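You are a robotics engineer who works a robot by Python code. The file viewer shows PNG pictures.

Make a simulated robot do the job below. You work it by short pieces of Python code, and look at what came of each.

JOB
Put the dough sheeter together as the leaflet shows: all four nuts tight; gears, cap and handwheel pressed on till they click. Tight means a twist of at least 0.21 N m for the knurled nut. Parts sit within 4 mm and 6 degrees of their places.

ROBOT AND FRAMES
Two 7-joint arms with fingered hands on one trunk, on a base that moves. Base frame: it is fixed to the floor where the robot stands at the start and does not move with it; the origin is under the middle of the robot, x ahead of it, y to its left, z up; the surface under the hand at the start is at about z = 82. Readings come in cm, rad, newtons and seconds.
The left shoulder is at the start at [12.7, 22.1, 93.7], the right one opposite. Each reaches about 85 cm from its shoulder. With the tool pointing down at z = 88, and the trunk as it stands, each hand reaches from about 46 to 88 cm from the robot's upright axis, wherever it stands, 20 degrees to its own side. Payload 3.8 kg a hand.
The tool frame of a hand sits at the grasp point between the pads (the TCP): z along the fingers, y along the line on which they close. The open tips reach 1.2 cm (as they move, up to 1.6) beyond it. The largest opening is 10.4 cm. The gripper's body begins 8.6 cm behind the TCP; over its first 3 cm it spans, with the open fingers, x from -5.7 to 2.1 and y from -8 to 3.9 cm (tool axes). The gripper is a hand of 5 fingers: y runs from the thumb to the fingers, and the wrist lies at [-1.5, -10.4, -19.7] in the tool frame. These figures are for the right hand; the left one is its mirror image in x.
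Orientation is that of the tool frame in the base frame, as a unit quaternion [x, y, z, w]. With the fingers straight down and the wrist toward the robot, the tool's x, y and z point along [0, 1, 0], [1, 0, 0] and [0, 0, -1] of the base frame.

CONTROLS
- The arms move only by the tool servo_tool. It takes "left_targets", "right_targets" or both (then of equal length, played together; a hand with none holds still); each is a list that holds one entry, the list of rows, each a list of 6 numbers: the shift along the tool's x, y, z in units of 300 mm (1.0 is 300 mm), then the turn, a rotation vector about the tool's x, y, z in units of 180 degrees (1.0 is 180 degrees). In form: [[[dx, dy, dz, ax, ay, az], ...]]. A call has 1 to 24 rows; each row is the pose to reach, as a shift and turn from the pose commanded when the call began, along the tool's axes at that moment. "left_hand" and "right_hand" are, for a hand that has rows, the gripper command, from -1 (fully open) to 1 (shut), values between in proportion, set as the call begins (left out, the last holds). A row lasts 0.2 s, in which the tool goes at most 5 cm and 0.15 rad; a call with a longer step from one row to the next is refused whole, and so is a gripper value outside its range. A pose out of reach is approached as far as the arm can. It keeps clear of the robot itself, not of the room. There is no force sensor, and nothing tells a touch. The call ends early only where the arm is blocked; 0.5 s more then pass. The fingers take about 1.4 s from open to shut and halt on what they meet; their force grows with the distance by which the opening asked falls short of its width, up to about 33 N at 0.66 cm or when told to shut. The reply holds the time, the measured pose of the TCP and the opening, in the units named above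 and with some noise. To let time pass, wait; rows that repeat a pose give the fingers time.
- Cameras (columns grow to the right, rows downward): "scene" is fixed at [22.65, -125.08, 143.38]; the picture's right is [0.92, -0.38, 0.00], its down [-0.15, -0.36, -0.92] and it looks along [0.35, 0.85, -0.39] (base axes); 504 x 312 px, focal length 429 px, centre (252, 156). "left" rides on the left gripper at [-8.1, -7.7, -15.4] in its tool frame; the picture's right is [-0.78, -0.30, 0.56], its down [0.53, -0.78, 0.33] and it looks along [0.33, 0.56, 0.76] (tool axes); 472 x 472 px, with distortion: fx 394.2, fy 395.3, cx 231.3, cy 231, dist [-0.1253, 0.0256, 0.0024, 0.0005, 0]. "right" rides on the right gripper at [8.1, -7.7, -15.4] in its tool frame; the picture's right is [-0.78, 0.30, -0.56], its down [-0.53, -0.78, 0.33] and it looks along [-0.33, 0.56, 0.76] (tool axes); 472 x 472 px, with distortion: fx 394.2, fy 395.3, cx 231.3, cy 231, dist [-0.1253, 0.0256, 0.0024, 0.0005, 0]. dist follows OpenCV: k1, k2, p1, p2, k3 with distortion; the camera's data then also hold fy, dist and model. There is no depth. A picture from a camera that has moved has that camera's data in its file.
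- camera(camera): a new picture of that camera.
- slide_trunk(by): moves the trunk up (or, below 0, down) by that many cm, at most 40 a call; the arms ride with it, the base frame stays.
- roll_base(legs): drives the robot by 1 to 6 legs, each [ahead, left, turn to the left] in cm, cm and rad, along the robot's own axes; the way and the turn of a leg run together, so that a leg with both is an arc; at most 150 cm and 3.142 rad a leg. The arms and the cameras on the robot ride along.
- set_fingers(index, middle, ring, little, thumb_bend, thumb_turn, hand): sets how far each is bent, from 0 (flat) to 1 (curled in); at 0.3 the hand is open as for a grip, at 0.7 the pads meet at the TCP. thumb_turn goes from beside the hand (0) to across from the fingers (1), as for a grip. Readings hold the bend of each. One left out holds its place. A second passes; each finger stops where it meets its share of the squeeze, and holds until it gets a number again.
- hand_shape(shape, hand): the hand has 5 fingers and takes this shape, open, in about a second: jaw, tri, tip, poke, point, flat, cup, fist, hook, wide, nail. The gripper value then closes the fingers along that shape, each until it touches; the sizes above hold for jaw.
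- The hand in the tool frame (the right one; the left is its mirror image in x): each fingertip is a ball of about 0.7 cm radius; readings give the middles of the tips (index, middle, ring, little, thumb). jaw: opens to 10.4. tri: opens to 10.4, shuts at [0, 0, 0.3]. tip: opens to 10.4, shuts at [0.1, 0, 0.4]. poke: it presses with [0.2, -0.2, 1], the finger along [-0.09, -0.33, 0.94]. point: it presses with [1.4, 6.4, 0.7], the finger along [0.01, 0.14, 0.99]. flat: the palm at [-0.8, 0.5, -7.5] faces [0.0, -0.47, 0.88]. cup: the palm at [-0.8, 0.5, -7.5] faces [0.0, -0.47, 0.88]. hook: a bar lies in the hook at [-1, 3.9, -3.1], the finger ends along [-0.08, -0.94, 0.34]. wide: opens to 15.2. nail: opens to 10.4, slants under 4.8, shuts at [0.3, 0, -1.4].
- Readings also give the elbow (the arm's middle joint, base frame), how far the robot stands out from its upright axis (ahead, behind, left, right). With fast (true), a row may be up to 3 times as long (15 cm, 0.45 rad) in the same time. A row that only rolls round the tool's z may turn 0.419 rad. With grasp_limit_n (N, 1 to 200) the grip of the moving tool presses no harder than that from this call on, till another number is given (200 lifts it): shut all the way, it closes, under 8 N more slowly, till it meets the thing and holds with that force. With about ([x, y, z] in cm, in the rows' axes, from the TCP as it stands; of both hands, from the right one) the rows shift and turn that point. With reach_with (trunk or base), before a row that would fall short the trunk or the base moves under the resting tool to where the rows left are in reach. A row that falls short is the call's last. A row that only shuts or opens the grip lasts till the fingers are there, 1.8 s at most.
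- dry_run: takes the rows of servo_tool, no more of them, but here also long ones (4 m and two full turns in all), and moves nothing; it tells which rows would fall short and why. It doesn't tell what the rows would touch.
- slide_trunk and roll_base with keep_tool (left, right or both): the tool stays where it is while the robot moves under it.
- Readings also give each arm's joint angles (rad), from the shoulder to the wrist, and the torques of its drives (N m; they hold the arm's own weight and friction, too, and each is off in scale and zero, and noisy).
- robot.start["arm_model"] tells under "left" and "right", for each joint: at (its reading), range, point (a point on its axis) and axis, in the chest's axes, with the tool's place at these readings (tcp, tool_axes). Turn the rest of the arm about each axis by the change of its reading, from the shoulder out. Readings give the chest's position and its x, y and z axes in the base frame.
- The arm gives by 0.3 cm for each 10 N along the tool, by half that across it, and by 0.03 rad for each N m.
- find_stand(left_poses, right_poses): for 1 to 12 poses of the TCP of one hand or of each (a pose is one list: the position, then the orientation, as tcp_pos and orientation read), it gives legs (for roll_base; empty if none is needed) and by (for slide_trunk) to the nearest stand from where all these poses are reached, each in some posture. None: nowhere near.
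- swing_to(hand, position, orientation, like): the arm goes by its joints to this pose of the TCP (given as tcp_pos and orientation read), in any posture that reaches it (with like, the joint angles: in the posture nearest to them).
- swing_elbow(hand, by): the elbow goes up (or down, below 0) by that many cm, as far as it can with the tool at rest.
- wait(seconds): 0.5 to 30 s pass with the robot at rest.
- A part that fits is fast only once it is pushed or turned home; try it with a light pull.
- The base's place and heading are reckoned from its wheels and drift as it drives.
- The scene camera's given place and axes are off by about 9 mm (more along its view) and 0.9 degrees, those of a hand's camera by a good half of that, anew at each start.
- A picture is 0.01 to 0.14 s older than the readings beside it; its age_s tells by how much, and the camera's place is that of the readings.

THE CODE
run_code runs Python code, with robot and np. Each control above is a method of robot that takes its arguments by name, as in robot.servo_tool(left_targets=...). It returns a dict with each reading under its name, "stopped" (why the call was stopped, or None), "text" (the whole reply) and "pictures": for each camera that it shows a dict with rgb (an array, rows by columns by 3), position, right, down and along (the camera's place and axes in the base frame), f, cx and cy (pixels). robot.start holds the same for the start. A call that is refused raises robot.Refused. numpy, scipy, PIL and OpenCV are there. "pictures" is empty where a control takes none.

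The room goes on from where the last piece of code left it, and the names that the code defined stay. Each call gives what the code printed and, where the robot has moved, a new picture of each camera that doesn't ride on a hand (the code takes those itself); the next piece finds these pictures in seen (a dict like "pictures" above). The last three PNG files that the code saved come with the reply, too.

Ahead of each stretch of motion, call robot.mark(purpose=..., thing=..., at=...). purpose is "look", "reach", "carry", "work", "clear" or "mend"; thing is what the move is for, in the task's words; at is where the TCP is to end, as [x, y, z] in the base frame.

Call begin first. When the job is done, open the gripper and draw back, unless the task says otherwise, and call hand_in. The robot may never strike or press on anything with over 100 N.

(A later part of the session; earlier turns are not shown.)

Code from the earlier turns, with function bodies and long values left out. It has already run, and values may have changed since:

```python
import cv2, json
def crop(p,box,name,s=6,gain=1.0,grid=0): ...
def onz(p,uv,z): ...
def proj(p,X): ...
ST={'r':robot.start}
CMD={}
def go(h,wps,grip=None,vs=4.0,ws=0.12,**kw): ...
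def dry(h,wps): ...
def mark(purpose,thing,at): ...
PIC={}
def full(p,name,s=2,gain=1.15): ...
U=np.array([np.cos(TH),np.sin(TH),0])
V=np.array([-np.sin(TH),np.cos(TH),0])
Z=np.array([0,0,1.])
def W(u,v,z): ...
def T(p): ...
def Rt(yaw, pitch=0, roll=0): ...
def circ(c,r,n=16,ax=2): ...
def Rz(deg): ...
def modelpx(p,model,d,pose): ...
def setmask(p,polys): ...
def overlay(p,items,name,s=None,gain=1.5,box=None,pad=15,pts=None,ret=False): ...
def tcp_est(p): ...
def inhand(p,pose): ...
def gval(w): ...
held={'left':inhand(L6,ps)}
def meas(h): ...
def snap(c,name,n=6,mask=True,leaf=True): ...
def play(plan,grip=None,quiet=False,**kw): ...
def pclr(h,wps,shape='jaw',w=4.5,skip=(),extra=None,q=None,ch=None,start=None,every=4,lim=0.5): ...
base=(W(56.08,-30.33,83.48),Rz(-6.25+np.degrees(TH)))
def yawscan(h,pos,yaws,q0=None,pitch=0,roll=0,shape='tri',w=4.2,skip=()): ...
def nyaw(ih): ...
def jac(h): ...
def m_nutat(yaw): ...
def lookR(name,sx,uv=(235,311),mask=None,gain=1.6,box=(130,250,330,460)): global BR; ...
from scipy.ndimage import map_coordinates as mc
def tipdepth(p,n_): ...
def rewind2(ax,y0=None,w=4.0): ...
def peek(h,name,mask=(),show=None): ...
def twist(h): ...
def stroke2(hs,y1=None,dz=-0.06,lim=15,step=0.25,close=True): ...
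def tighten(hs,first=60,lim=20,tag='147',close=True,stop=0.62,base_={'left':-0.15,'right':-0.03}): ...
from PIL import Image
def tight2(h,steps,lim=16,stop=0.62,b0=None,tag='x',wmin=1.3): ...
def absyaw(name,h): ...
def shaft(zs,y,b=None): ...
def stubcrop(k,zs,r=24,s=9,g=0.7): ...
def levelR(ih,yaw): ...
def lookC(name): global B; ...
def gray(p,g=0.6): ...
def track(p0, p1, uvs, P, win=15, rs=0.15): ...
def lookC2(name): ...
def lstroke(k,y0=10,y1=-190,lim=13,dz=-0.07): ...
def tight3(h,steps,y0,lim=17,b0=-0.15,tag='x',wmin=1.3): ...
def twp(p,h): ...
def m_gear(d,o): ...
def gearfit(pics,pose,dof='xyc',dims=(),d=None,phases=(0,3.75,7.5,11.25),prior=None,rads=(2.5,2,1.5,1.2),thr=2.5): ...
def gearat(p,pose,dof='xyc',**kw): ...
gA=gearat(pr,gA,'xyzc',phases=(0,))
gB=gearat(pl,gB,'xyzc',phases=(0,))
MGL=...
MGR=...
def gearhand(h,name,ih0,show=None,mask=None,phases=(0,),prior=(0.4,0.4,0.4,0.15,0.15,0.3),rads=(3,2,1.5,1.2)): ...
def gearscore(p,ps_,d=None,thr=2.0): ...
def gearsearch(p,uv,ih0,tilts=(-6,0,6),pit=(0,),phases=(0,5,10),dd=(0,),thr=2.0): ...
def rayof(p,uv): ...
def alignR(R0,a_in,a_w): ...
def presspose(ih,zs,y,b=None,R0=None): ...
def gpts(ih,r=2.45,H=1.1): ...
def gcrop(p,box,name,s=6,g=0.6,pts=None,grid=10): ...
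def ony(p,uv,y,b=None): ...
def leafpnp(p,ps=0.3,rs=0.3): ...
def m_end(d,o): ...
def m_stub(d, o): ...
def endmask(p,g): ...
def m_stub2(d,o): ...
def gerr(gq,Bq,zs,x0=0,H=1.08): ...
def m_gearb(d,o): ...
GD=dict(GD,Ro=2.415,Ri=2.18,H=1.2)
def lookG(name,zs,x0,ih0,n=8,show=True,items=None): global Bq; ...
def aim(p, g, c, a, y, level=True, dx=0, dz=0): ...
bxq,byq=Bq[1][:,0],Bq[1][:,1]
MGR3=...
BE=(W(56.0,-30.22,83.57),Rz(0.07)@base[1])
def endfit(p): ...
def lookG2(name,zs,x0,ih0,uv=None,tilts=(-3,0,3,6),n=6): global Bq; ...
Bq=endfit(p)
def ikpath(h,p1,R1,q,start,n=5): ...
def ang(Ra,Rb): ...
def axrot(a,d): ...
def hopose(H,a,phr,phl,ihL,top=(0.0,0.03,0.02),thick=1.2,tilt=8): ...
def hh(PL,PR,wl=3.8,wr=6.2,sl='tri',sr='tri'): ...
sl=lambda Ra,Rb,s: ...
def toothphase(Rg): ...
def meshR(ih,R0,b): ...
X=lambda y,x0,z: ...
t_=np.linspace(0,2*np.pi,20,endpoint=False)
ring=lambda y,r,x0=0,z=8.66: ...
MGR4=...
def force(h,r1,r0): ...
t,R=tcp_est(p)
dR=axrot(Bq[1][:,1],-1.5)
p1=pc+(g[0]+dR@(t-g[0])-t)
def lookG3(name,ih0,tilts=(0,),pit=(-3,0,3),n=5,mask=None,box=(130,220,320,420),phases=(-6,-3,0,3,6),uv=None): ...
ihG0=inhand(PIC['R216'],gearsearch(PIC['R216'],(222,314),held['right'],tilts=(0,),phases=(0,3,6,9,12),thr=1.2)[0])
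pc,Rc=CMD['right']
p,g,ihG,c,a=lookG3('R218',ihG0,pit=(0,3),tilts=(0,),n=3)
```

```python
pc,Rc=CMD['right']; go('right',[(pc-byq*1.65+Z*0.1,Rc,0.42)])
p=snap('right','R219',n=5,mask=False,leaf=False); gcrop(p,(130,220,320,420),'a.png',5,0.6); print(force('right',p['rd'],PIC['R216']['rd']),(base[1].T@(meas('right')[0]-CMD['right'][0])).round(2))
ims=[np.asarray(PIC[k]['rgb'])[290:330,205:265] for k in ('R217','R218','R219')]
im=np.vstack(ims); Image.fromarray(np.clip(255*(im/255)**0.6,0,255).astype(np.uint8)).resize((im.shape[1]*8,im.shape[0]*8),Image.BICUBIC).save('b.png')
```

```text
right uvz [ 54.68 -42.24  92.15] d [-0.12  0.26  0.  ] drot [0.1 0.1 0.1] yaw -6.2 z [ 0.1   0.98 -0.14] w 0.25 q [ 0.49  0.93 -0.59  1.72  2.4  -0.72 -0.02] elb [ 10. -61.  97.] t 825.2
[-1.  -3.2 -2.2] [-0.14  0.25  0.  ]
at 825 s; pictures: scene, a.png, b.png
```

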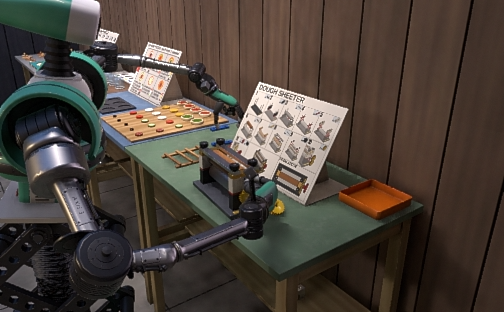

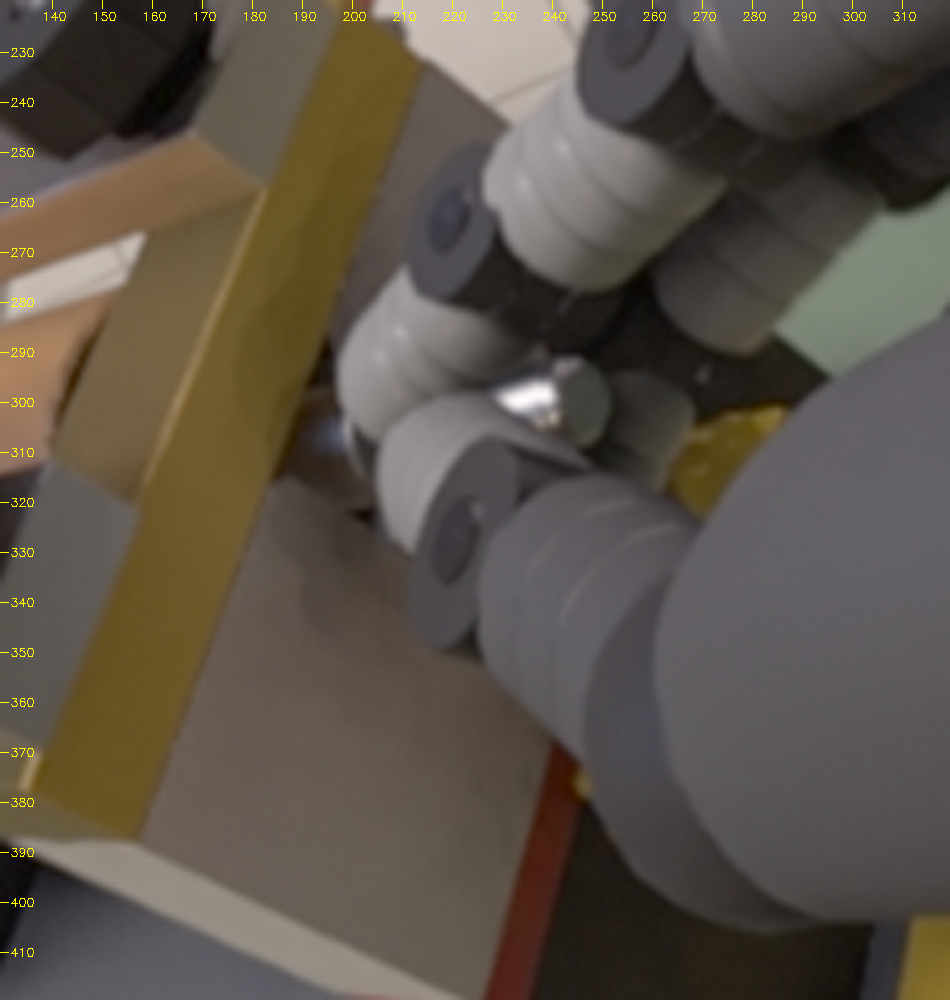

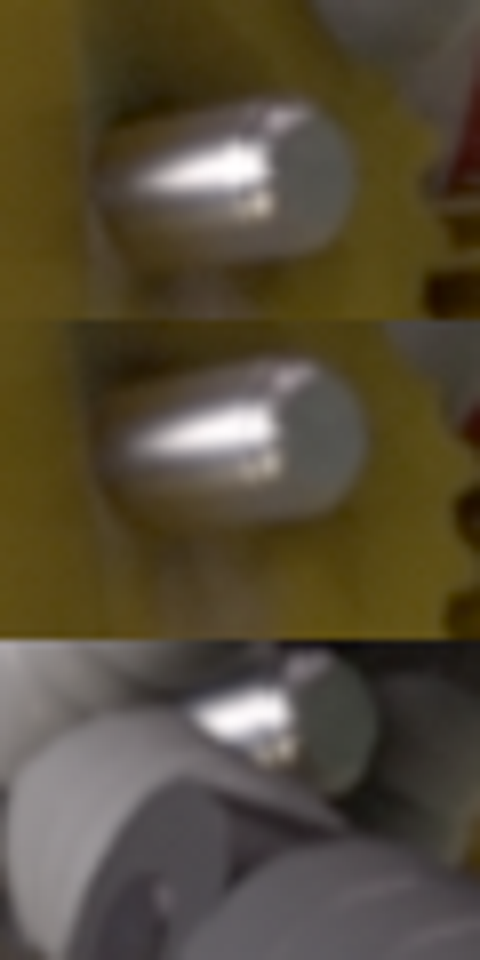

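```python
ps=snap('scene','S220',n=10); crop(ps,(200,150,340,250),'a.png',7,1.4,grid=10)
p=PIC['R219']; full(p,'b.png',2,1.5); print(ST['r']['right_fingertips'])
```

```text
[[0.95, 0.61, 0.37], [-0.91, 0.11, 0.1], [-2.51, -0.43, -6.5], [-3.66, -0.6, -7.09], [0.23, -0.36, 0.02]]
at 826 s; pictures: a.png, b.png
```

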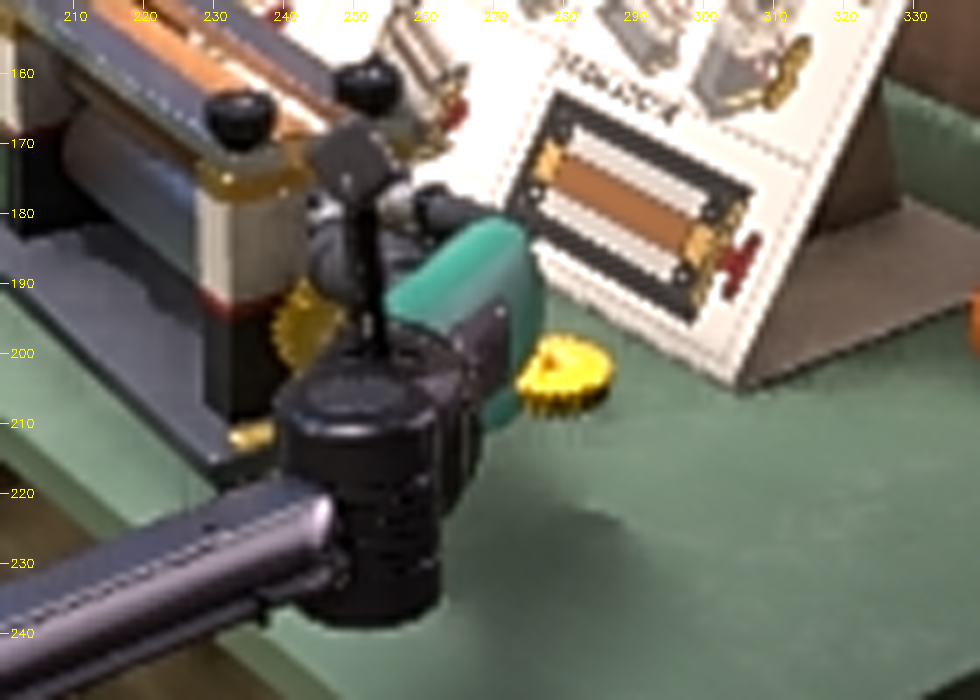

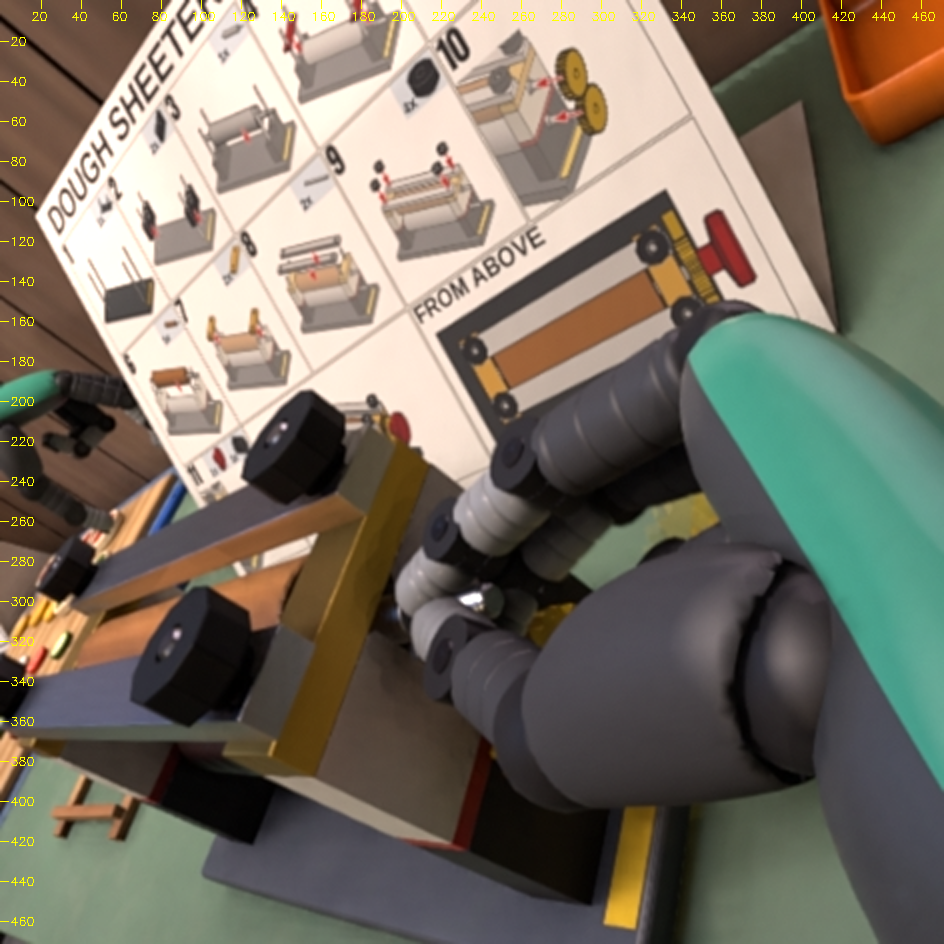

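```python
ps=snap('scene','S220',n=10); crop(ps,(255,180,310,225),'c.png',14,1.2,grid=5); print(T(onz(ps,(280,201.5),83.27)))
def endcirc(p,g,L0=1.4):
    m=lambda d,o:(circ((0,0,0),d['r'],24),np.ones(24,bool)); q=dict(p); q['mask']=np.zeros_like(p['mask']); best=None
    for L in np.arange(0.8,1.9,0.02):
        uv,n,vis=modelpx(q,m,dict(r=0.29),(g[0]+g[1][:,2]*L,g[1])); im=np.asarray(p['rgb'],np.float32); c=uv.mean(0)
        f=lambda k:np.stack([mc(im[...,ch],(c+(uv-c)*k).T[::-1],order=1) for ch in range(3)],1)
        inn=f(0.7); sc=np.linalg.norm(f(1.3)-inn,axis=1).clip(0,30).mean()-2*np.linalg.norm(inn-inn.mean(0),axis=1).mean()
        if best is None or sc>best[0]: best=(sc,L,uv)
    return round(best[1],2),best[2]
GP={}
for k,uv,ih0,mk in (('R195',(221.5,319),'A',MGR3),('R198',(221,319),'A',MGR3),('R199',(222.5,319),'A',MGR),('R209',(224,313),'B',MGR4),('R213',(224,313.5),'B',MGR4),('R217',(222,313.5),'B',MGR4),('R218',(222,306),'B',MGR4)):
    p=PIC[k]; setmask(p,mk); t,R=tcp_est(p); Rg=R.T@np.c_[BE[1][:,0],BE[1][:,2],-BE[1][:,1]]
    g,ih=gearsearch(p,uv,(np.array([0.15,-0.15,0.1 if k!='R218' else -0.3]),Rg),tilts=(0,),pit=(0,),phases=np.arange(0,15,2.5),thr=1.2); GP[k]=g
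    L,uvs=endcirc(p,g); print(k,'protrusion',L,end=' '); gerr(g,BE,4.01 if ih0=='A' else 8.66,0,1.2)
    setmask(p,[]); overlay(p,[(m_gear,GD,g)],'t_%s.png'%k,gain=2.2,box=(155,245,275,375),s=4,pts=g[0]+g[1][:,2]*L+0.29*np.c_[np.cos(t_),np.sin(t_),0*t_]@g[1].T)
ims=[np.array(Image.open('t_%s.png'%k)) for k in GP]; ims.append(ims[0]*0); Image.fromarray(np.vstack([np.hstack(ims[:4]),np.hstack(ims[4:])])).save('a.png')
```

```text
[ 64.40909982 -42.27280354  83.27      ]
score 48.3 uvz [ 54.64 -42.25  87.67] yaw -5.88 zaxis [-0.102 -0.995 -0.002] | pos [ 0.07 -0.33  0.2 ] x [0.19  0.982 0.025] z [-0.282  0.079 -0.956]
R195 protrusion 1.24 outer [ -0.059 -12.104   0.087] inner [ -0.066 -10.904   0.089] axis [ 0.006 -1.    -0.002]
score 48.5 uvz [ 54.63 -42.65  87.63] yaw -5.71 zaxis [-0.099 -0.995 -0.003] | pos [ 0.09 -0.36  0.25] x [0.188 0.982 0.019] z [-0.282  0.073 -0.957]
R198 protrusion 1.22 outer [ -0.02  -12.508   0.048] inner [ -0.03  -11.308   0.052] axis [ 0.009 -1.    -0.003]
score 76.9 uvz [ 54.63 -42.42  87.65] yaw -5.84 zaxis [-0.102 -0.995 -0.001] | pos [ 0.01 -0.33  0.16] x [0.184 0.983 0.021] z [-0.28   0.073 -0.957]
R199 protrusion 1.22 outer [ -0.051 -12.274   0.069] inner [ -0.058 -11.074   0.07 ] axis [ 0.006 -1.    -0.001]
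score 48.0 uvz [ 54.99 -42.17  92.44] yaw -3.25 zaxis [-0.056 -0.998 -0.018] | pos [ 0.21 -0.11 -0.09] x [0.071 0.996 0.052] z [-0.165  0.063 -0.984]
R209 protrusion 1.26 outer [  0.286 -11.991   0.208] inner [  0.225 -10.793   0.229] axis [ 0.052 -0.999 -0.018]
score 47.6 uvz [ 54.62 -42.16  92.43] yaw -6.38 zaxis [-0.111 -0.994 -0.007] | pos [ 0.14 -0.17  0.  ] x [-0.005  1.     0.002] z [-0.155  0.001 -0.988]
R213 protrusion 1.26 outer [ -0.086 -12.023   0.199] inner [ -0.082 -10.823   0.207] axis [-0.004 -1.    -0.007]
score 46.6 uvz [ 54.77 -42.19  92.23] yaw -3.47 zaxis [-0.059 -0.998 -0.014] | pos [ 0.28 -0.16 -0.03] x [0.099 0.994 0.041] z [-0.158  0.056 -0.986]
R217 protrusion 1.28 outer [ 6.9000e-02 -1.2032e+01  3.0000e-03] inner [  0.012 -10.834   0.02 ] axis [ 0.048 -0.999 -0.014]
score 48.1 uvz [ 54.68 -42.15  92.47] yaw -4.60 zaxis [-0.076 -0.996  0.054] | pos [ 0.59 -0.1  -0.5 ] x [-0.04   0.999  0.036] z [-0.096  0.032 -0.995]
R218 protrusion 1.36 outer [ -0.032 -12.002   0.245] inner [ -0.07  -10.804   0.18 ] axis [ 0.031 -0.998  0.054]
at 826 s; pictures: t_R217.png, t_R218.png, a.png
```

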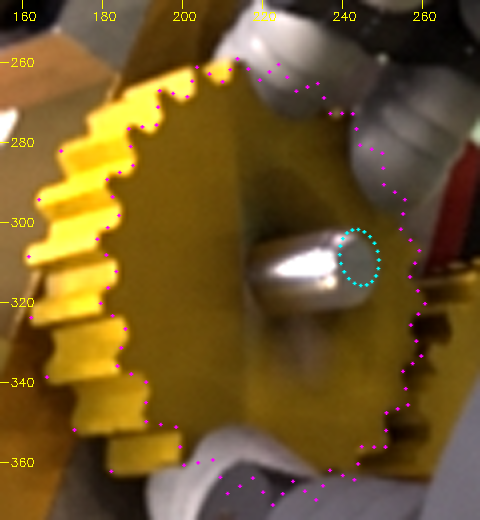

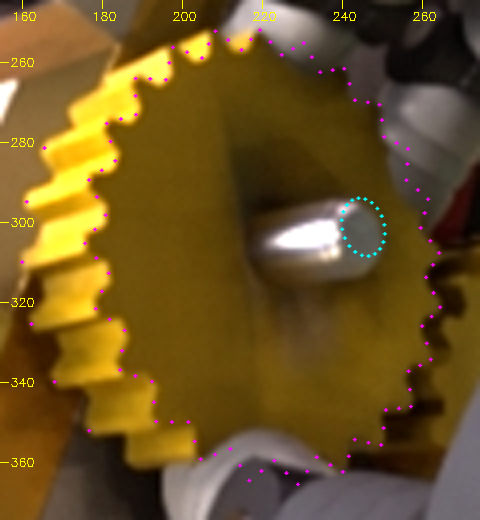

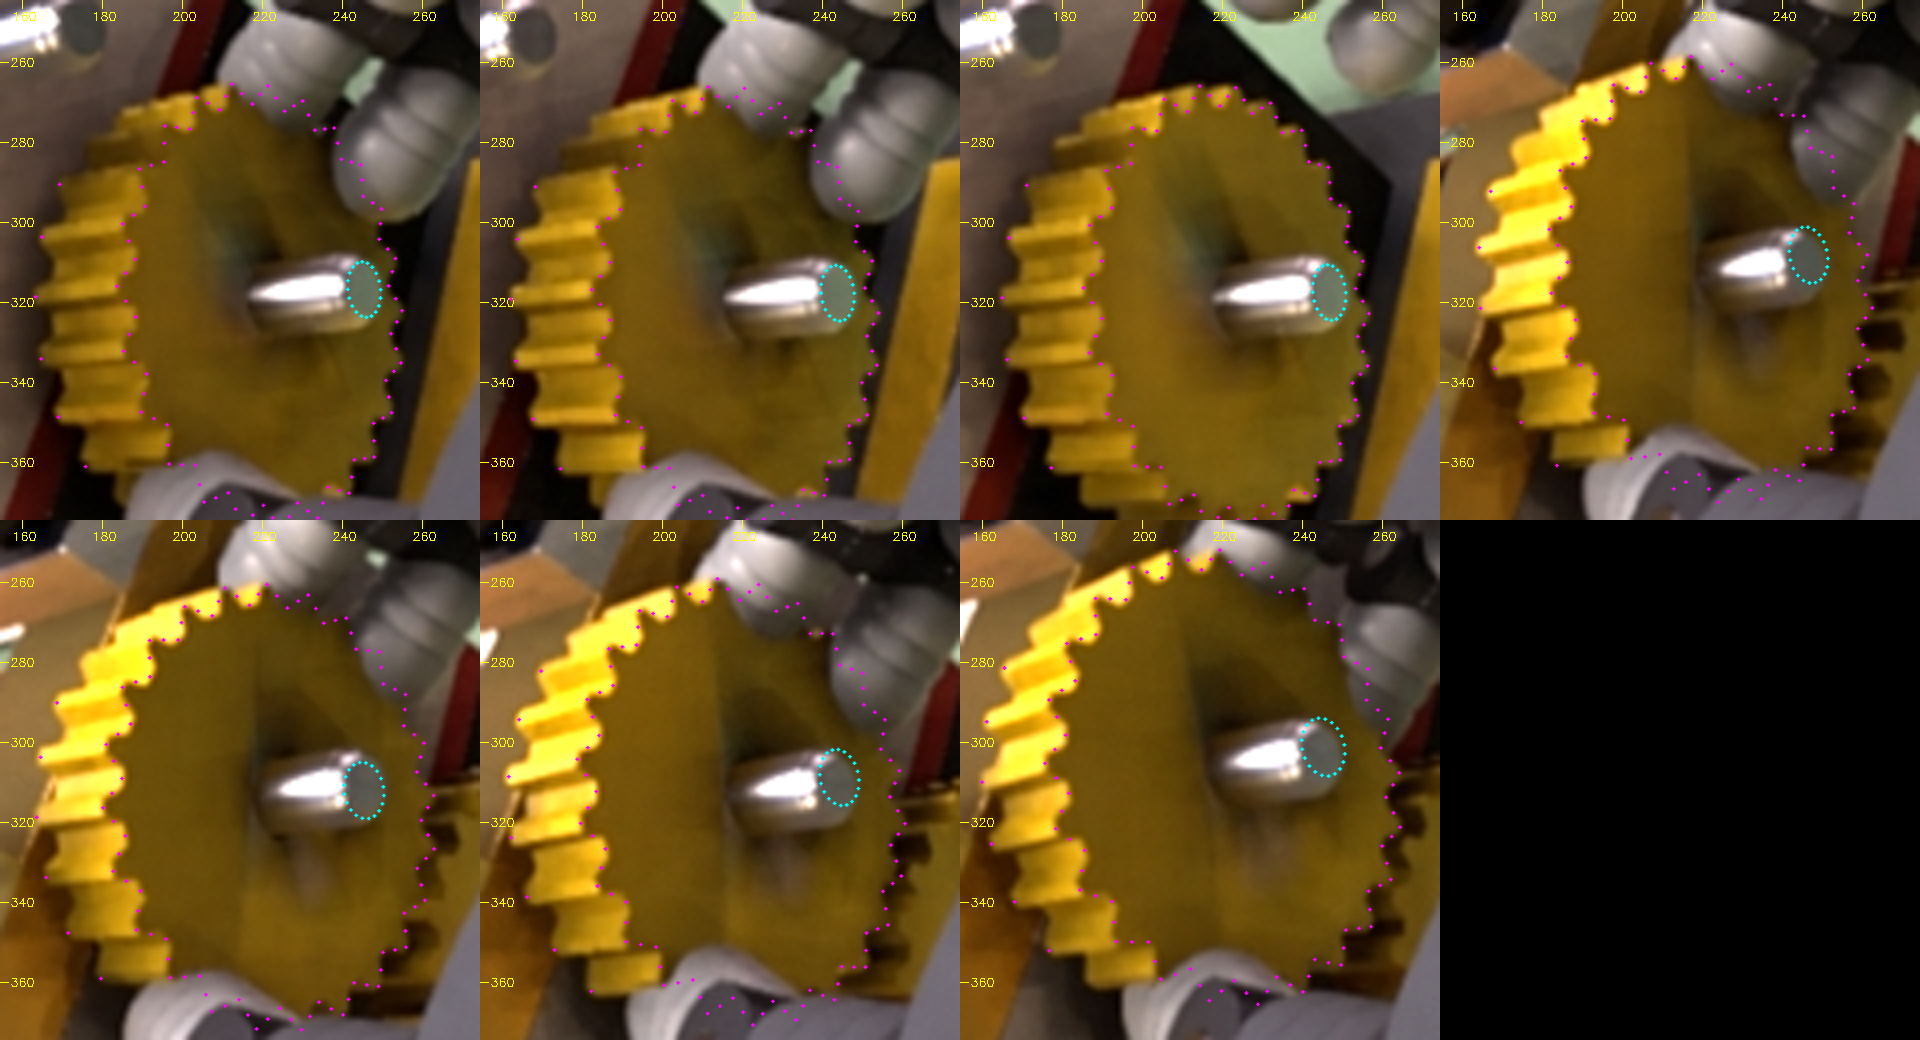

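```python
def face(p,g,S=380,R=2.3):
    a,b=np.meshgrid(np.linspace(-R,R,S),np.linspace(R,-R,S)); X=g[0]+a[...,None]*g[1][:,0]+b[...,None]*g[1][:,1]
    uv=proj(p,X.reshape(-1,3)).astype(np.float32).reshape(S,S,2); im=np.asarray(p['rgb'],np.float32); im=im[...,0]+im[...,1]
    f=cv2.remap(im,uv[...,0],uv[...,1],cv2.INTER_CUBIC); return f,np.hypot(a,b),a,b
def facefig(name,g,lab):
    f,r,a,b=face(PIC[name],g); m=(r<2.05)&(r>0.45); L=np.log(np.clip(f,1,None)); L=cv2.GaussianBlur(L,(0,0),2.5)
    gy,gx=np.gradient(L); G=np.hypot(gx,gy)
    # main crease: strongest straight line 0.4 from the centre
    best=max(((np.median(np.concatenate([mc(G,[(2.3-(0.42*np.sin(t)+s*np.cos(t)))/4.6*379,((0.42*np.cos(t)-s*np.sin(t))+2.3)/4.6*379],order=1) for s in (np.linspace(0.5,1.3,12),np.linspace(-1.3,-0.5,12))])),t) for t in np.radians(np.arange(0,360,1.0))))
    g2=(g[0],g[1]@Rz(np.degrees(best[1]))); f,r,a,b=face(PIC[name],g2); L=cv2.GaussianBlur(np.log(np.clip(f,1,None)),(0,0),2.5)
    lo,hi=np.percentile(L[m],[2,98]); A=np.clip((L-lo)/(hi-lo),0,1)*255
    lap=cv2.GaussianBlur(L,(0,0),3)-cv2.GaussianBlur(L,(0,0),9); Bm=np.clip(128+lap/np.percentile(np.abs(lap[m]),85)*90,0,255)
    out=np.vstack([A*(r<2.15),Bm*(r<2.15)]).astype(np.uint8); cv2.putText(out,name+' '+lab,(3,16),0,0.55,255,1); return out
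def fitany(name,uv,g0,mask=(),dist=None):
    p=PIC[name]; setmask(p,list(mask)); g,_=gearsearch(p,uv,inhand(p,g0),tilts=(0,),phases=np.arange(0,15,2.5),thr=1.2); return g
FG={}
FG['R185']=fitany('R185',(170,322),(gA[0]+Z*0.15,np.eye(3))); FG['R186']=fitany('R186',(228,311),(gA[0]+Z*0.15,np.eye(3)),MGR)
FG['L185']=fitany('L185',(286,317),(gB[0]+Z*0.15,np.eye(3))); FG['L186']=fitany('L186',(243,307),(gB[0]+Z*0.15,np.eye(3)),MGL)
FG['R200']=fitany('R200',(165.5,313),(W(53.3,-27.4,108.27),np.c_[U,Z,-V])); FG['R201']=fitany('R201',(226,315),(W(53.3,-27.5,108.25),np.c_[U,Z,-V]),MGR)
figs=[facefig(k,FG[k],lab) for k,lab in (('R185','A top'),('R186','A top'),('L185','B top'),('L186','B top'),('R200','B bottom'))]
Image.fromarray(np.hstack(figs)).save('a.png')
```

```text
score 83.2 uvz [ 69.3  -58.64  83.21] yaw 2.07 zaxis [-0.003  0.002  1.   ] | pos [ 0.96 -0.3   3.66] x [ 0.139  0.99  -0.029] z [-0.189 -0.002 -0.982]
score 84.8 uvz [ 69.23 -58.62  83.21] yaw -12.85 zaxis [-0.003 -0.001  1.   ] | pos [-0.09  0.18  0.08] x [-0.112  0.993  0.041] z [-0.18   0.02  -0.983]
score 93.4 uvz [92.68  4.15 83.19] yaw -1.88 zaxis [-0.005  0.002  1.   ] | pos [-0.46 -0.01  3.7 ] x [0.763 0.64  0.091] z [ 0.105  0.015 -0.994]
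score 84.2 uvz [92.8   4.15 83.26] yaw -1.92 zaxis [-0.004  0.002  1.   ] | pos [-0.04  0.01  0.08] x [0.762 0.641 0.092] z [ 0.107  0.015 -0.994]
score 69.6 uvz [ 53.32 -27.35 108.27] yaw 0.93 zaxis [ 0.018 -1.    -0.015] | pos [1.01 0.29 4.58] x [ 0.198  0.98  -0.012] z [-0.153  0.019 -0.988]
score 70.4 uvz [ 53.3  -27.49 108.24] yaw 0.67 zaxis [ 0.013 -1.    -0.012] | pos [ 0.02 -0.12  0.05] x [ 0.228  0.973 -0.022] z [-0.152  0.013 -0.988]
at 826 s; pictures: a.png
```

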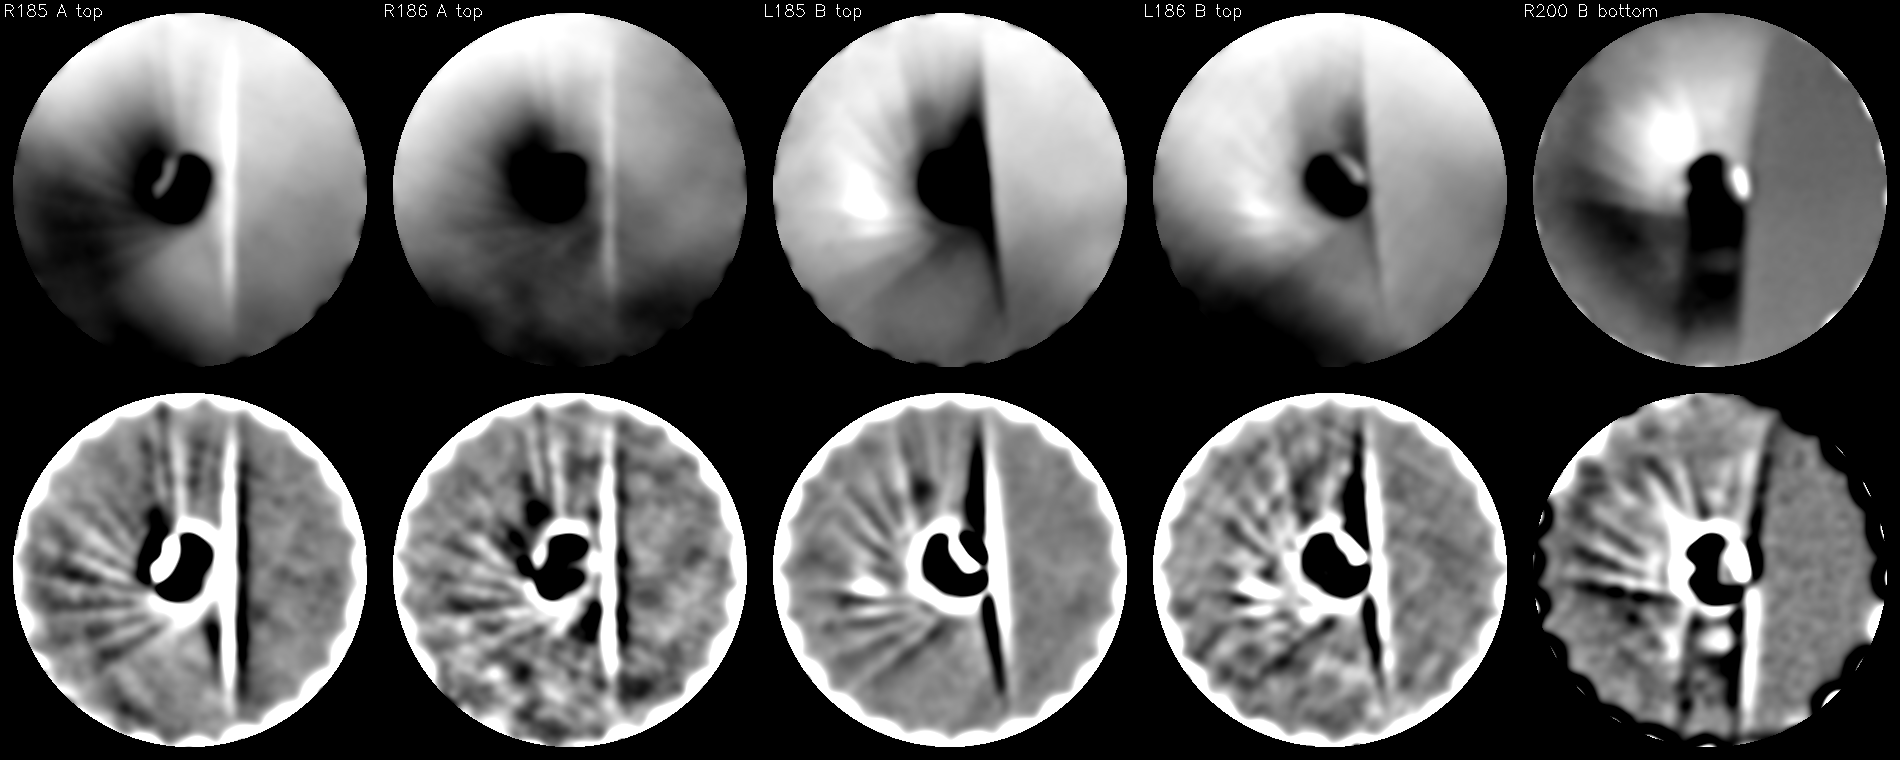

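```python
gF=W(64.4,-42.3,83.27); q0=np.array(ST['r']['right_joint angles'])
qs=np.array([1.83,0.86,-1.63,1.8,1.8,-0.95,-0.26])
for rl in (0,-6):
    print('roll',rl); yawscan('right',gF,[20,45,60,75,90,105,120],q0=qs,roll=rl,w=6.2,skip=('table','cap'))
print('left'); yawscan('left',gF,[-60,-90,-110,-130,-150],q0=np.array([2.0,1.07,-1.8,2.2,1.33,-0.96,0.64]),w=6.2,skip=('table','cap'))
```

```text
roll 0
20 e 0.000 jm 0.72 [ 1.69  0.68 -1.84  1.58  1.35 -0.65  0.32] [(-0.5, 'plate', 'tip'), (0.6, 'nRF', 'cam'), (1.0, 'nRB', 'cam')]
45 e 0.000 jm 0.85 [ 1.6   0.64 -1.71  1.39  1.85 -0.76 -0.56] [(0.3, 'nRF', 'cam'), (1.0, 'rods', 'cam'), (1.1, 'plate', 'tip')]
60 e 0.000 jm 0.86 [ 1.55  0.57 -1.62  1.23  2.01 -0.95 -0.96] [(2.1, 'plate', 'tip'), (2.7, 'nRF', 'cam'), (2.7, 'wedge', 'tip')]
75 e 0.000 jm 0.77 [ 1.53  0.47 -1.57  1.03  2.09 -1.16 -1.28] [(2.9, 'plate', 'tip'), (3.0, 'leaflet', 'curled'), (3.4, 'stack', 'palm')]
90 e 0.000 jm 0.63 [ 1.53  0.33 -1.55  0.8   2.13 -1.37 -1.58] [(2.0, 'plate', 'tip'), (2.9, 'stack', 'palm'), (3.3, 'leaflet', 'curled')]
105 e 0.000 jm 0.40 [ 1.54  0.12 -1.56  0.45  2.12 -1.61 -1.9 ] [(1.0, 'plate', 'tip'), (2.3, 'stack', 'palm'), (3.4, 'rods', 'palm')]
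120 e 0.061 jm 0.30 [ 1.56  0.09 -1.6   0.45  2.09 -1.7  -2.1 ] [(0.2, 'plate', 'tip'), (1.5, 'stack', 'finger'), (2.8, 'rods', 'finger')]
roll -6
20 e 0.000 jm 0.70 [ 1.71  0.66 -1.87  1.63  1.16 -0.69  0.45] [(-0.5, 'plate', 'tip'), (0.2, 'barB', 'palm'), (0.2, 'nRB', 'palm')]
45 e 0.000 jm 0.76 [ 1.67  0.66 -1.81  1.48  1.73 -0.66 -0.46] [(-1.0, 'nRF', 'cam'), (-0.6, 'rods', 'cam'), (0.5, 'barF', 'cam')]
60 e 0.000 jm 0.87 [ 1.59  0.62 -1.7   1.35  1.95 -0.82 -0.92] [(1.5, 'nRF', 'cam'), (2.1, 'plate', 'tip'), (2.2, 'stack', 'palm')]
75 e 0.000 jm 0.79 [ 1.55  0.54 -1.62  1.18  2.07 -1.02 -1.28] [(2.5, 'stack', 'palm'), (3.0, 'barB', 'palm'), (3.0, 'plate', 'tip')]
90 e 0.000 jm 0.73 [ 1.53  0.43 -1.58  0.98  2.13 -1.24 -1.58] [(2.0, 'plate', 'finger'), (2.1, 'stack', 'palm'), (3.1, 'rods', 'palm')]
105 e 0.000 jm 0.55 [ 1.54  0.29 -1.57  0.74  2.15 -1.46 -1.87] [(1.1, 'plate', 'tip'), (1.6, 'stack', 'palm'), (2.6, 'rods', 'palm')]
120 e 0.000 jm 0.24 [ 1.55  0.02 -1.6   0.28  2.12 -1.71 -2.24] [(0.2, 'plate', 'tip'), (1.1, 'stack', 'finger'), (2.2, 'rods', 'palm')]
left
-60 e 0.000 jm 0.67 [ 1.69  0.27 -1.86  1.37  1.23 -0.71  0.63] [(-0.1, 'nRF', 'cam'), (0.1, 'rods', 'cam'), (0.6, 'plate', 'tip')]
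-90 e 0.000 jm 0.66 [ 1.58  0.26 -1.7   1.15  1.77 -0.76 -0.43] [(1.6, 'barB', 'cam'), (2.2, 'barF', 'cam'), (2.3, 'wood', 'cam')]
-110 e 0.000 jm 0.54 [ 1.52  0.14 -1.56  0.89  1.96 -1.02 -0.99] [(1.4, 'barB', 'cam'), (2.3, 'plate', 'tip'), (3.2, 'wood', 'cam')]
-130 e 0.000 jm 0.24 [ 1.52 -0.16 -1.49  0.31  2.06 -1.36 -1.55] [(1.0, 'plate', 'tip'), (2.5, 'stack', 'palm'), (2.7, 'barB', 'cam')]
-150 e 0.148 jm 0.23 [ 1.53 -0.17 -1.5   0.33  2.05 -1.53 -1.8 ] [(-0.3, 'plate', 'tip'), (1.7, 'stack', 'palm'), (2.4, 'wedge', 'tip')]
at 826 s; pictures: none, as the robot has not moved
```

```python
RF_=Rt(73,0.5,-5); pr,Rr=CMD['right']
wr=[(pr-byq*4.5+Z*0.5,Rr,2.2),(W(57,-51,96),sl(Rr,RF_,0.4)),(W(62.5,-48,94),sl(Rr,RF_,0.85)),(W(64.4,-43.5,89),RF_,2.5)]
q=pclr('right',wr,'tri',6.2,every=3); dry('right',wr)
```

```text
[ 54.6 -44.   92.3] [(2.0, 'stack', 'tip'), (2.3, 'barB', 'tip'), (2.4, 'gA', 'tip')] e 0.000 jm 0.44
[ 54.6 -47.4  93. ] [(3.7, 'wood', 'tip'), (5.1, 'barB', 'tip'), (5.2, 'gA', 'tip')] e 0.000 jm 0.43
[ 55.4 -48.6  94. ] [(4.7, 'wood', 'tip'), (5.7, 'barB', 'tip'), (5.7, 'nRB', 'tip')] e 0.000 jm 0.52
[ 56.2 -49.8  95. ] [(6.1, 'wood', 'tip'), (6.3, 'barB', 'tip'), (6.3, 'nRB', 'tip')] e 0.000 jm 0.62
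[ 57. -51.  96.] [(7.0, 'nRB', 'tip'), (7.1, 'barB', 'tip'), (7.5, 'stack', 'tip')] e 0.000 jm 0.63
[ 58.5 -50.2  95.5] [(6.0, 'barB', 'tip'), (6.1, 'nRB', 'tip'), (6.2, 'stack', 'tip')] e 0.000 jm 0.56
[ 60.  -49.4  94.9] [(5.2, 'barB', 'tip'), (5.3, 'stack', 'tip'), (5.4, 'nRB', 'tip')] e 0.000 jm 0.52
[ 61.5 -48.5  94.4] [(4.8, 'stack', 'tip'), (5.0, 'barB', 'tip'), (5.2, 'nRB', 'tip')] e 0.000 jm 0.50
[ 63.  -46.9  92.8] [(4.6, 'stack', 'tip'), (4.9, 'nRB', 'finger'), (5.0, 'barB', 'finger')] e 0.000 jm 0.54
[ 64.4 -43.5  89. ] [(3.1, 'nRB', 'palm'), (3.6, 'barB', 'palm'), (3.8, 'stack', 'palm')] e 0.000 jm 0.63
q [ 1.27  0.49 -0.97  1.22  1.61 -1.38 -1.11]
every row is in reach
right
at 826 s; pictures: scene
```

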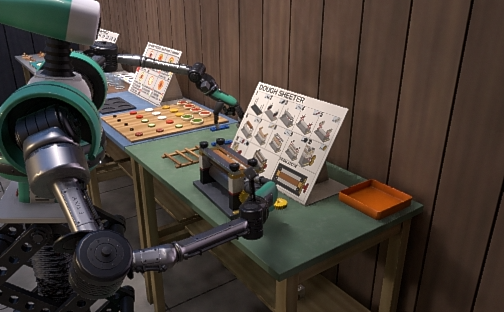

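```python
mark('mend','second gear (pick it up from the table)',W(64.4,-42.3,83.3))
play({'right':[(pr-byq*0.15,Rr)]},{'right':gval(6.2)},quiet=True,grasp_limit_n=200)
go('right',wr,vs=3.5,ws=0.13)
p=snap('right','R221',n=16,mask=False,leaf=False); full(p,'b.png',2,1.3)
```

```text
right uvz [ 64.2  -43.55  89.05] d [-0.2  -0.05  0.05] drot [-0.1  0.1 -0. ] yaw 73.0 z [ 0.08 -0.02 -1.  ] w 6.2 q [ 1.26  0.49 -0.94  1.23  1.59 -1.39 -1.1 ] elb [ 29. -57. 104.] t 830.7
at 831 s; pictures: scene, b.png
```

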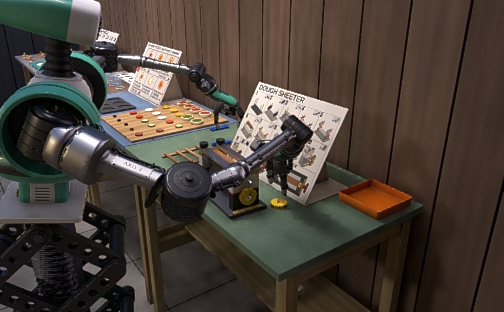

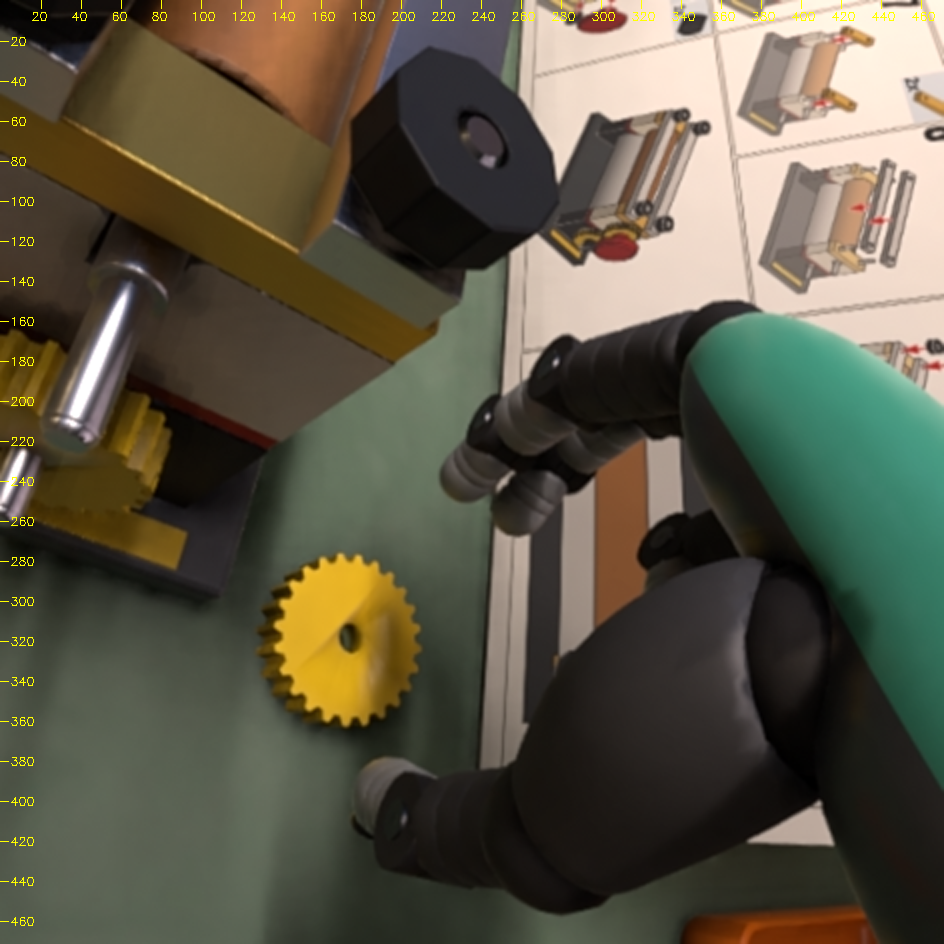

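```python
p=snap('right','R221',n=40,mask=False,leaf=False)
gF=fitany('R221',(174,318.5),(onz(p,(174,318.5),83.25),np.eye(3))); FG['R221']=gF
figs=[facefig(k,FG[k],lab) for k,lab in (('R185','A top'),('L185','B top'),('R221','now'),('R200','B bottom'),('R201','B bottom'))]
Image.fromarray(np.hstack(figs)).save('a.png')
```

```text
score 92.7 uvz [ 65.05 -42.97  83.29] yaw -12.49 zaxis [ 0.001 -0.001  1.   ] | pos [0.04 0.7  5.75] x [-0.993  0.08   0.088] z [-0.088  0.006 -0.996]
at 831 s; pictures: a.png
```

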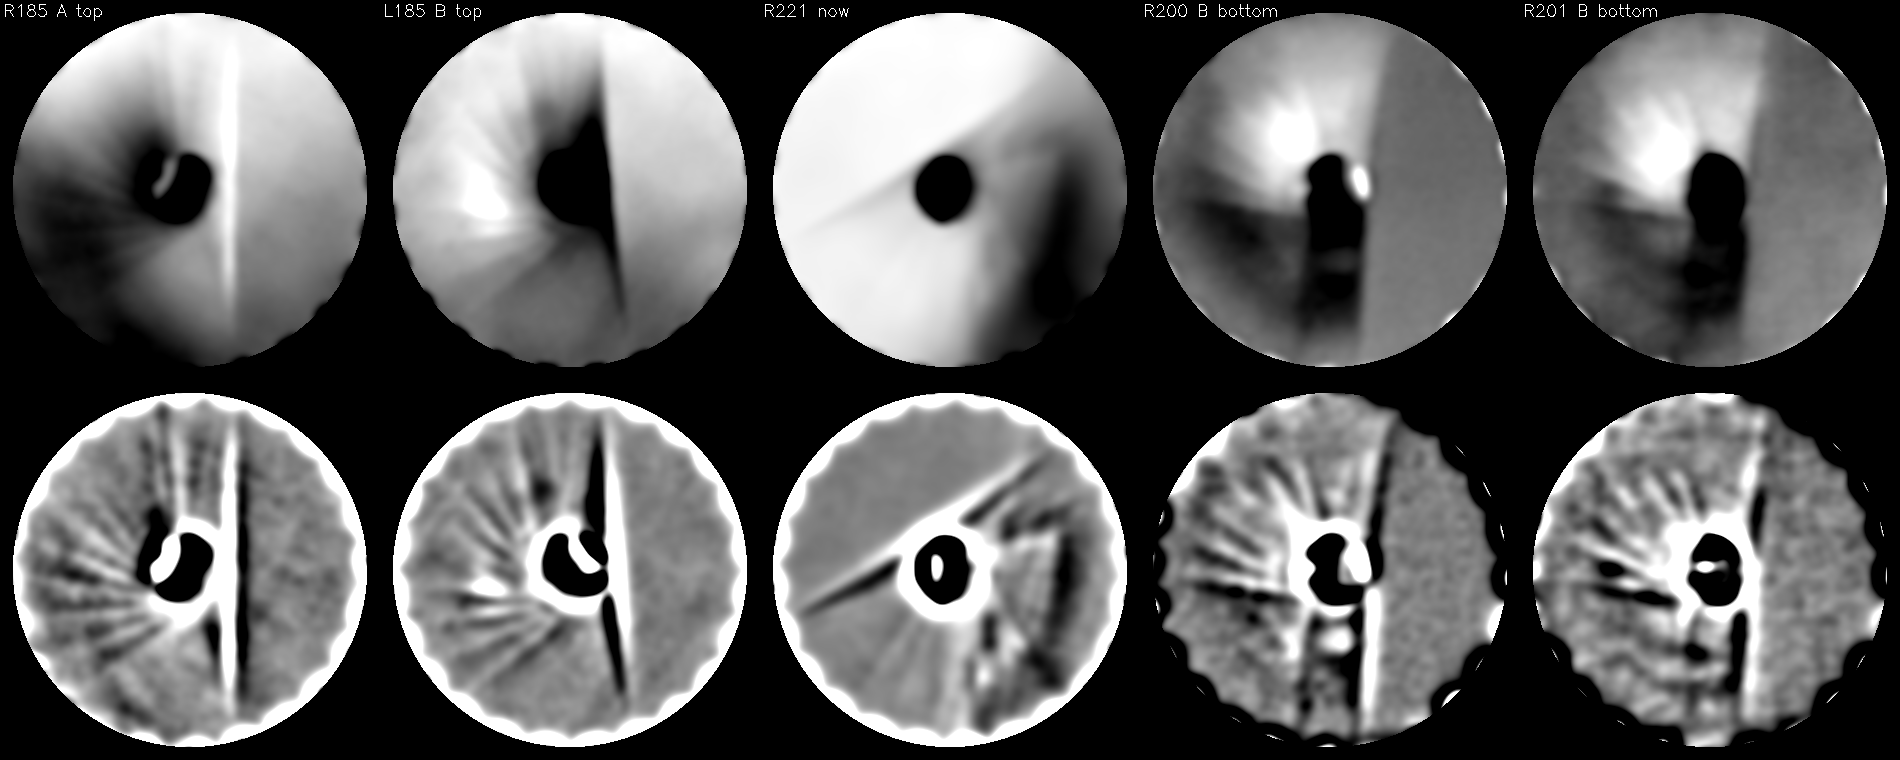

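```python
def creaseang(name,g):
    f,r,a,b=face(PIC[name],g); L=cv2.GaussianBlur(np.log(np.clip(f,1,None)),(0,0),2.5); Hh=np.abs(L-cv2.GaussianBlur(L,(0,0),8)); ts=np.radians(np.arange(0,360,2.0)); sc=[]
    for t in ts:
        d=a*np.cos(t)+b*np.sin(t); sc.append(Hh[(d>0.8)&(r<1.95)].mean()/ (1e-4+Hh[(np.abs(d-0.45)<0.1)&(r<1.7)&(r>0.7)].mean()))
    return np.degrees(ts[int(np.argmin(sc))])
def facefig2(name,g,lab,ang=None,S=600):
    ang=creaseang(name,g) if ang is None else ang; g2=(g[0],g[1]@Rz(ang)); p=PIC[name]
    a,b=np.meshgrid(np.linspace(-2.3,2.3,S),np.linspace(2.3,-2.3,S)); X=g2[0]+a[...,None]*g2[1][:,0]+b[...,None]*g2[1][:,1]; r=np.hypot(a,b)
    uv=proj(p,X.reshape(-1,3)).astype(np.float32).reshape(S,S,2); im=np.asarray(p['rgb'],np.float32).sum(2); L=np.log(np.clip(cv2.remap(im,uv[...,0],uv[...,1],cv2.INTER_CUBIC),1,None))
    P=cv2.warpPolar(L,(300,720),(S/2-0.5,S/2-0.5),S/2,cv2.INTER_CUBIC); P=np.vstack([P]*3); Hp=cv2.GaussianBlur(P,(0,0),sigmaX=9,sigmaY=2.5)-cv2.GaussianBlur(P,(0,0),sigmaX=9,sigmaY=8)
    sc=np.sqrt(cv2.GaussianBlur(Hp**2,(0,0),sigmaX=40,sigmaY=45))+0.0015; Hp=(Hp/sc)[720:1440]
    o=cv2.warpPolar(Hp,(S,S),(S/2-0.5,S/2-0.5),S/2,cv2.INTER_CUBIC|cv2.WARP_INVERSE_MAP); o=(np.clip(128+o*70,0,255)*((r<2.1)&(r>0.5))).astype(np.uint8); cv2.putText(o,'%s %s %.0f'%(name,lab,ang),(3,16),0,0.55,255,1); return o
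figs=[facefig2(k,FG[k],lab) for k,lab in (('R185','A top'),('L185','B top'),('R221','now'),('R200','B bottom'),('R201','B bottom'),('L186','B top'))]
Image.fromarray(np.vstack([np.hstack(figs[:3]),np.hstack(figs[3:])])).save('a.png')
```

```text
code395:12: RuntimeWarning: overflow encountered in multiply
  o=cv2.warpPolar(Hp,(S,S),(S/2-0.5,S/2-0.5),S/2,cv2.INTER_CUBIC|cv2.WARP_INVERSE_MAP); o=(np.clip(128+o*70,0,255)*((r<2.1)&(r>0.5))).astype(np.uint8); cv2.putText(o,'%s %s %.0f'%(name,lab,ang),(3,16),0,0.55,255,1); return o
code395:12: RuntimeWarning: invalid value encountered in multiply
  o=cv2.warpPolar(Hp,(S,S),(S/2-0.5,S/2-0.5),S/2,cv2.INTER_CUBIC|cv2.WARP_INVERSE_MAP); o=(np.clip(128+o*70,0,255)*((r<2.1)&(r>0.5))).astype(np.uint8); cv2.putText(o,'%s %s %.0f'%(name,lab,ang),(3,16),0,0.55,255,1); return o
code395:12: RuntimeWarning: invalid value encountered in cast
  o=cv2.warpPolar(Hp,(S,S),(S/2-0.5,S/2-0.5),S/2,cv2.INTER_CUBIC|cv2.WARP_INVERSE_MAP); o=(np.clip(128+o*70,0,255)*((r<2.1)&(r>0.5))).astype(np.uint8); cv2.putText(o,'%s %s %.0f'%(name,lab,ang),(3,16),0,0.55,255,1); return o
at 831 s; pictures: a.png
```

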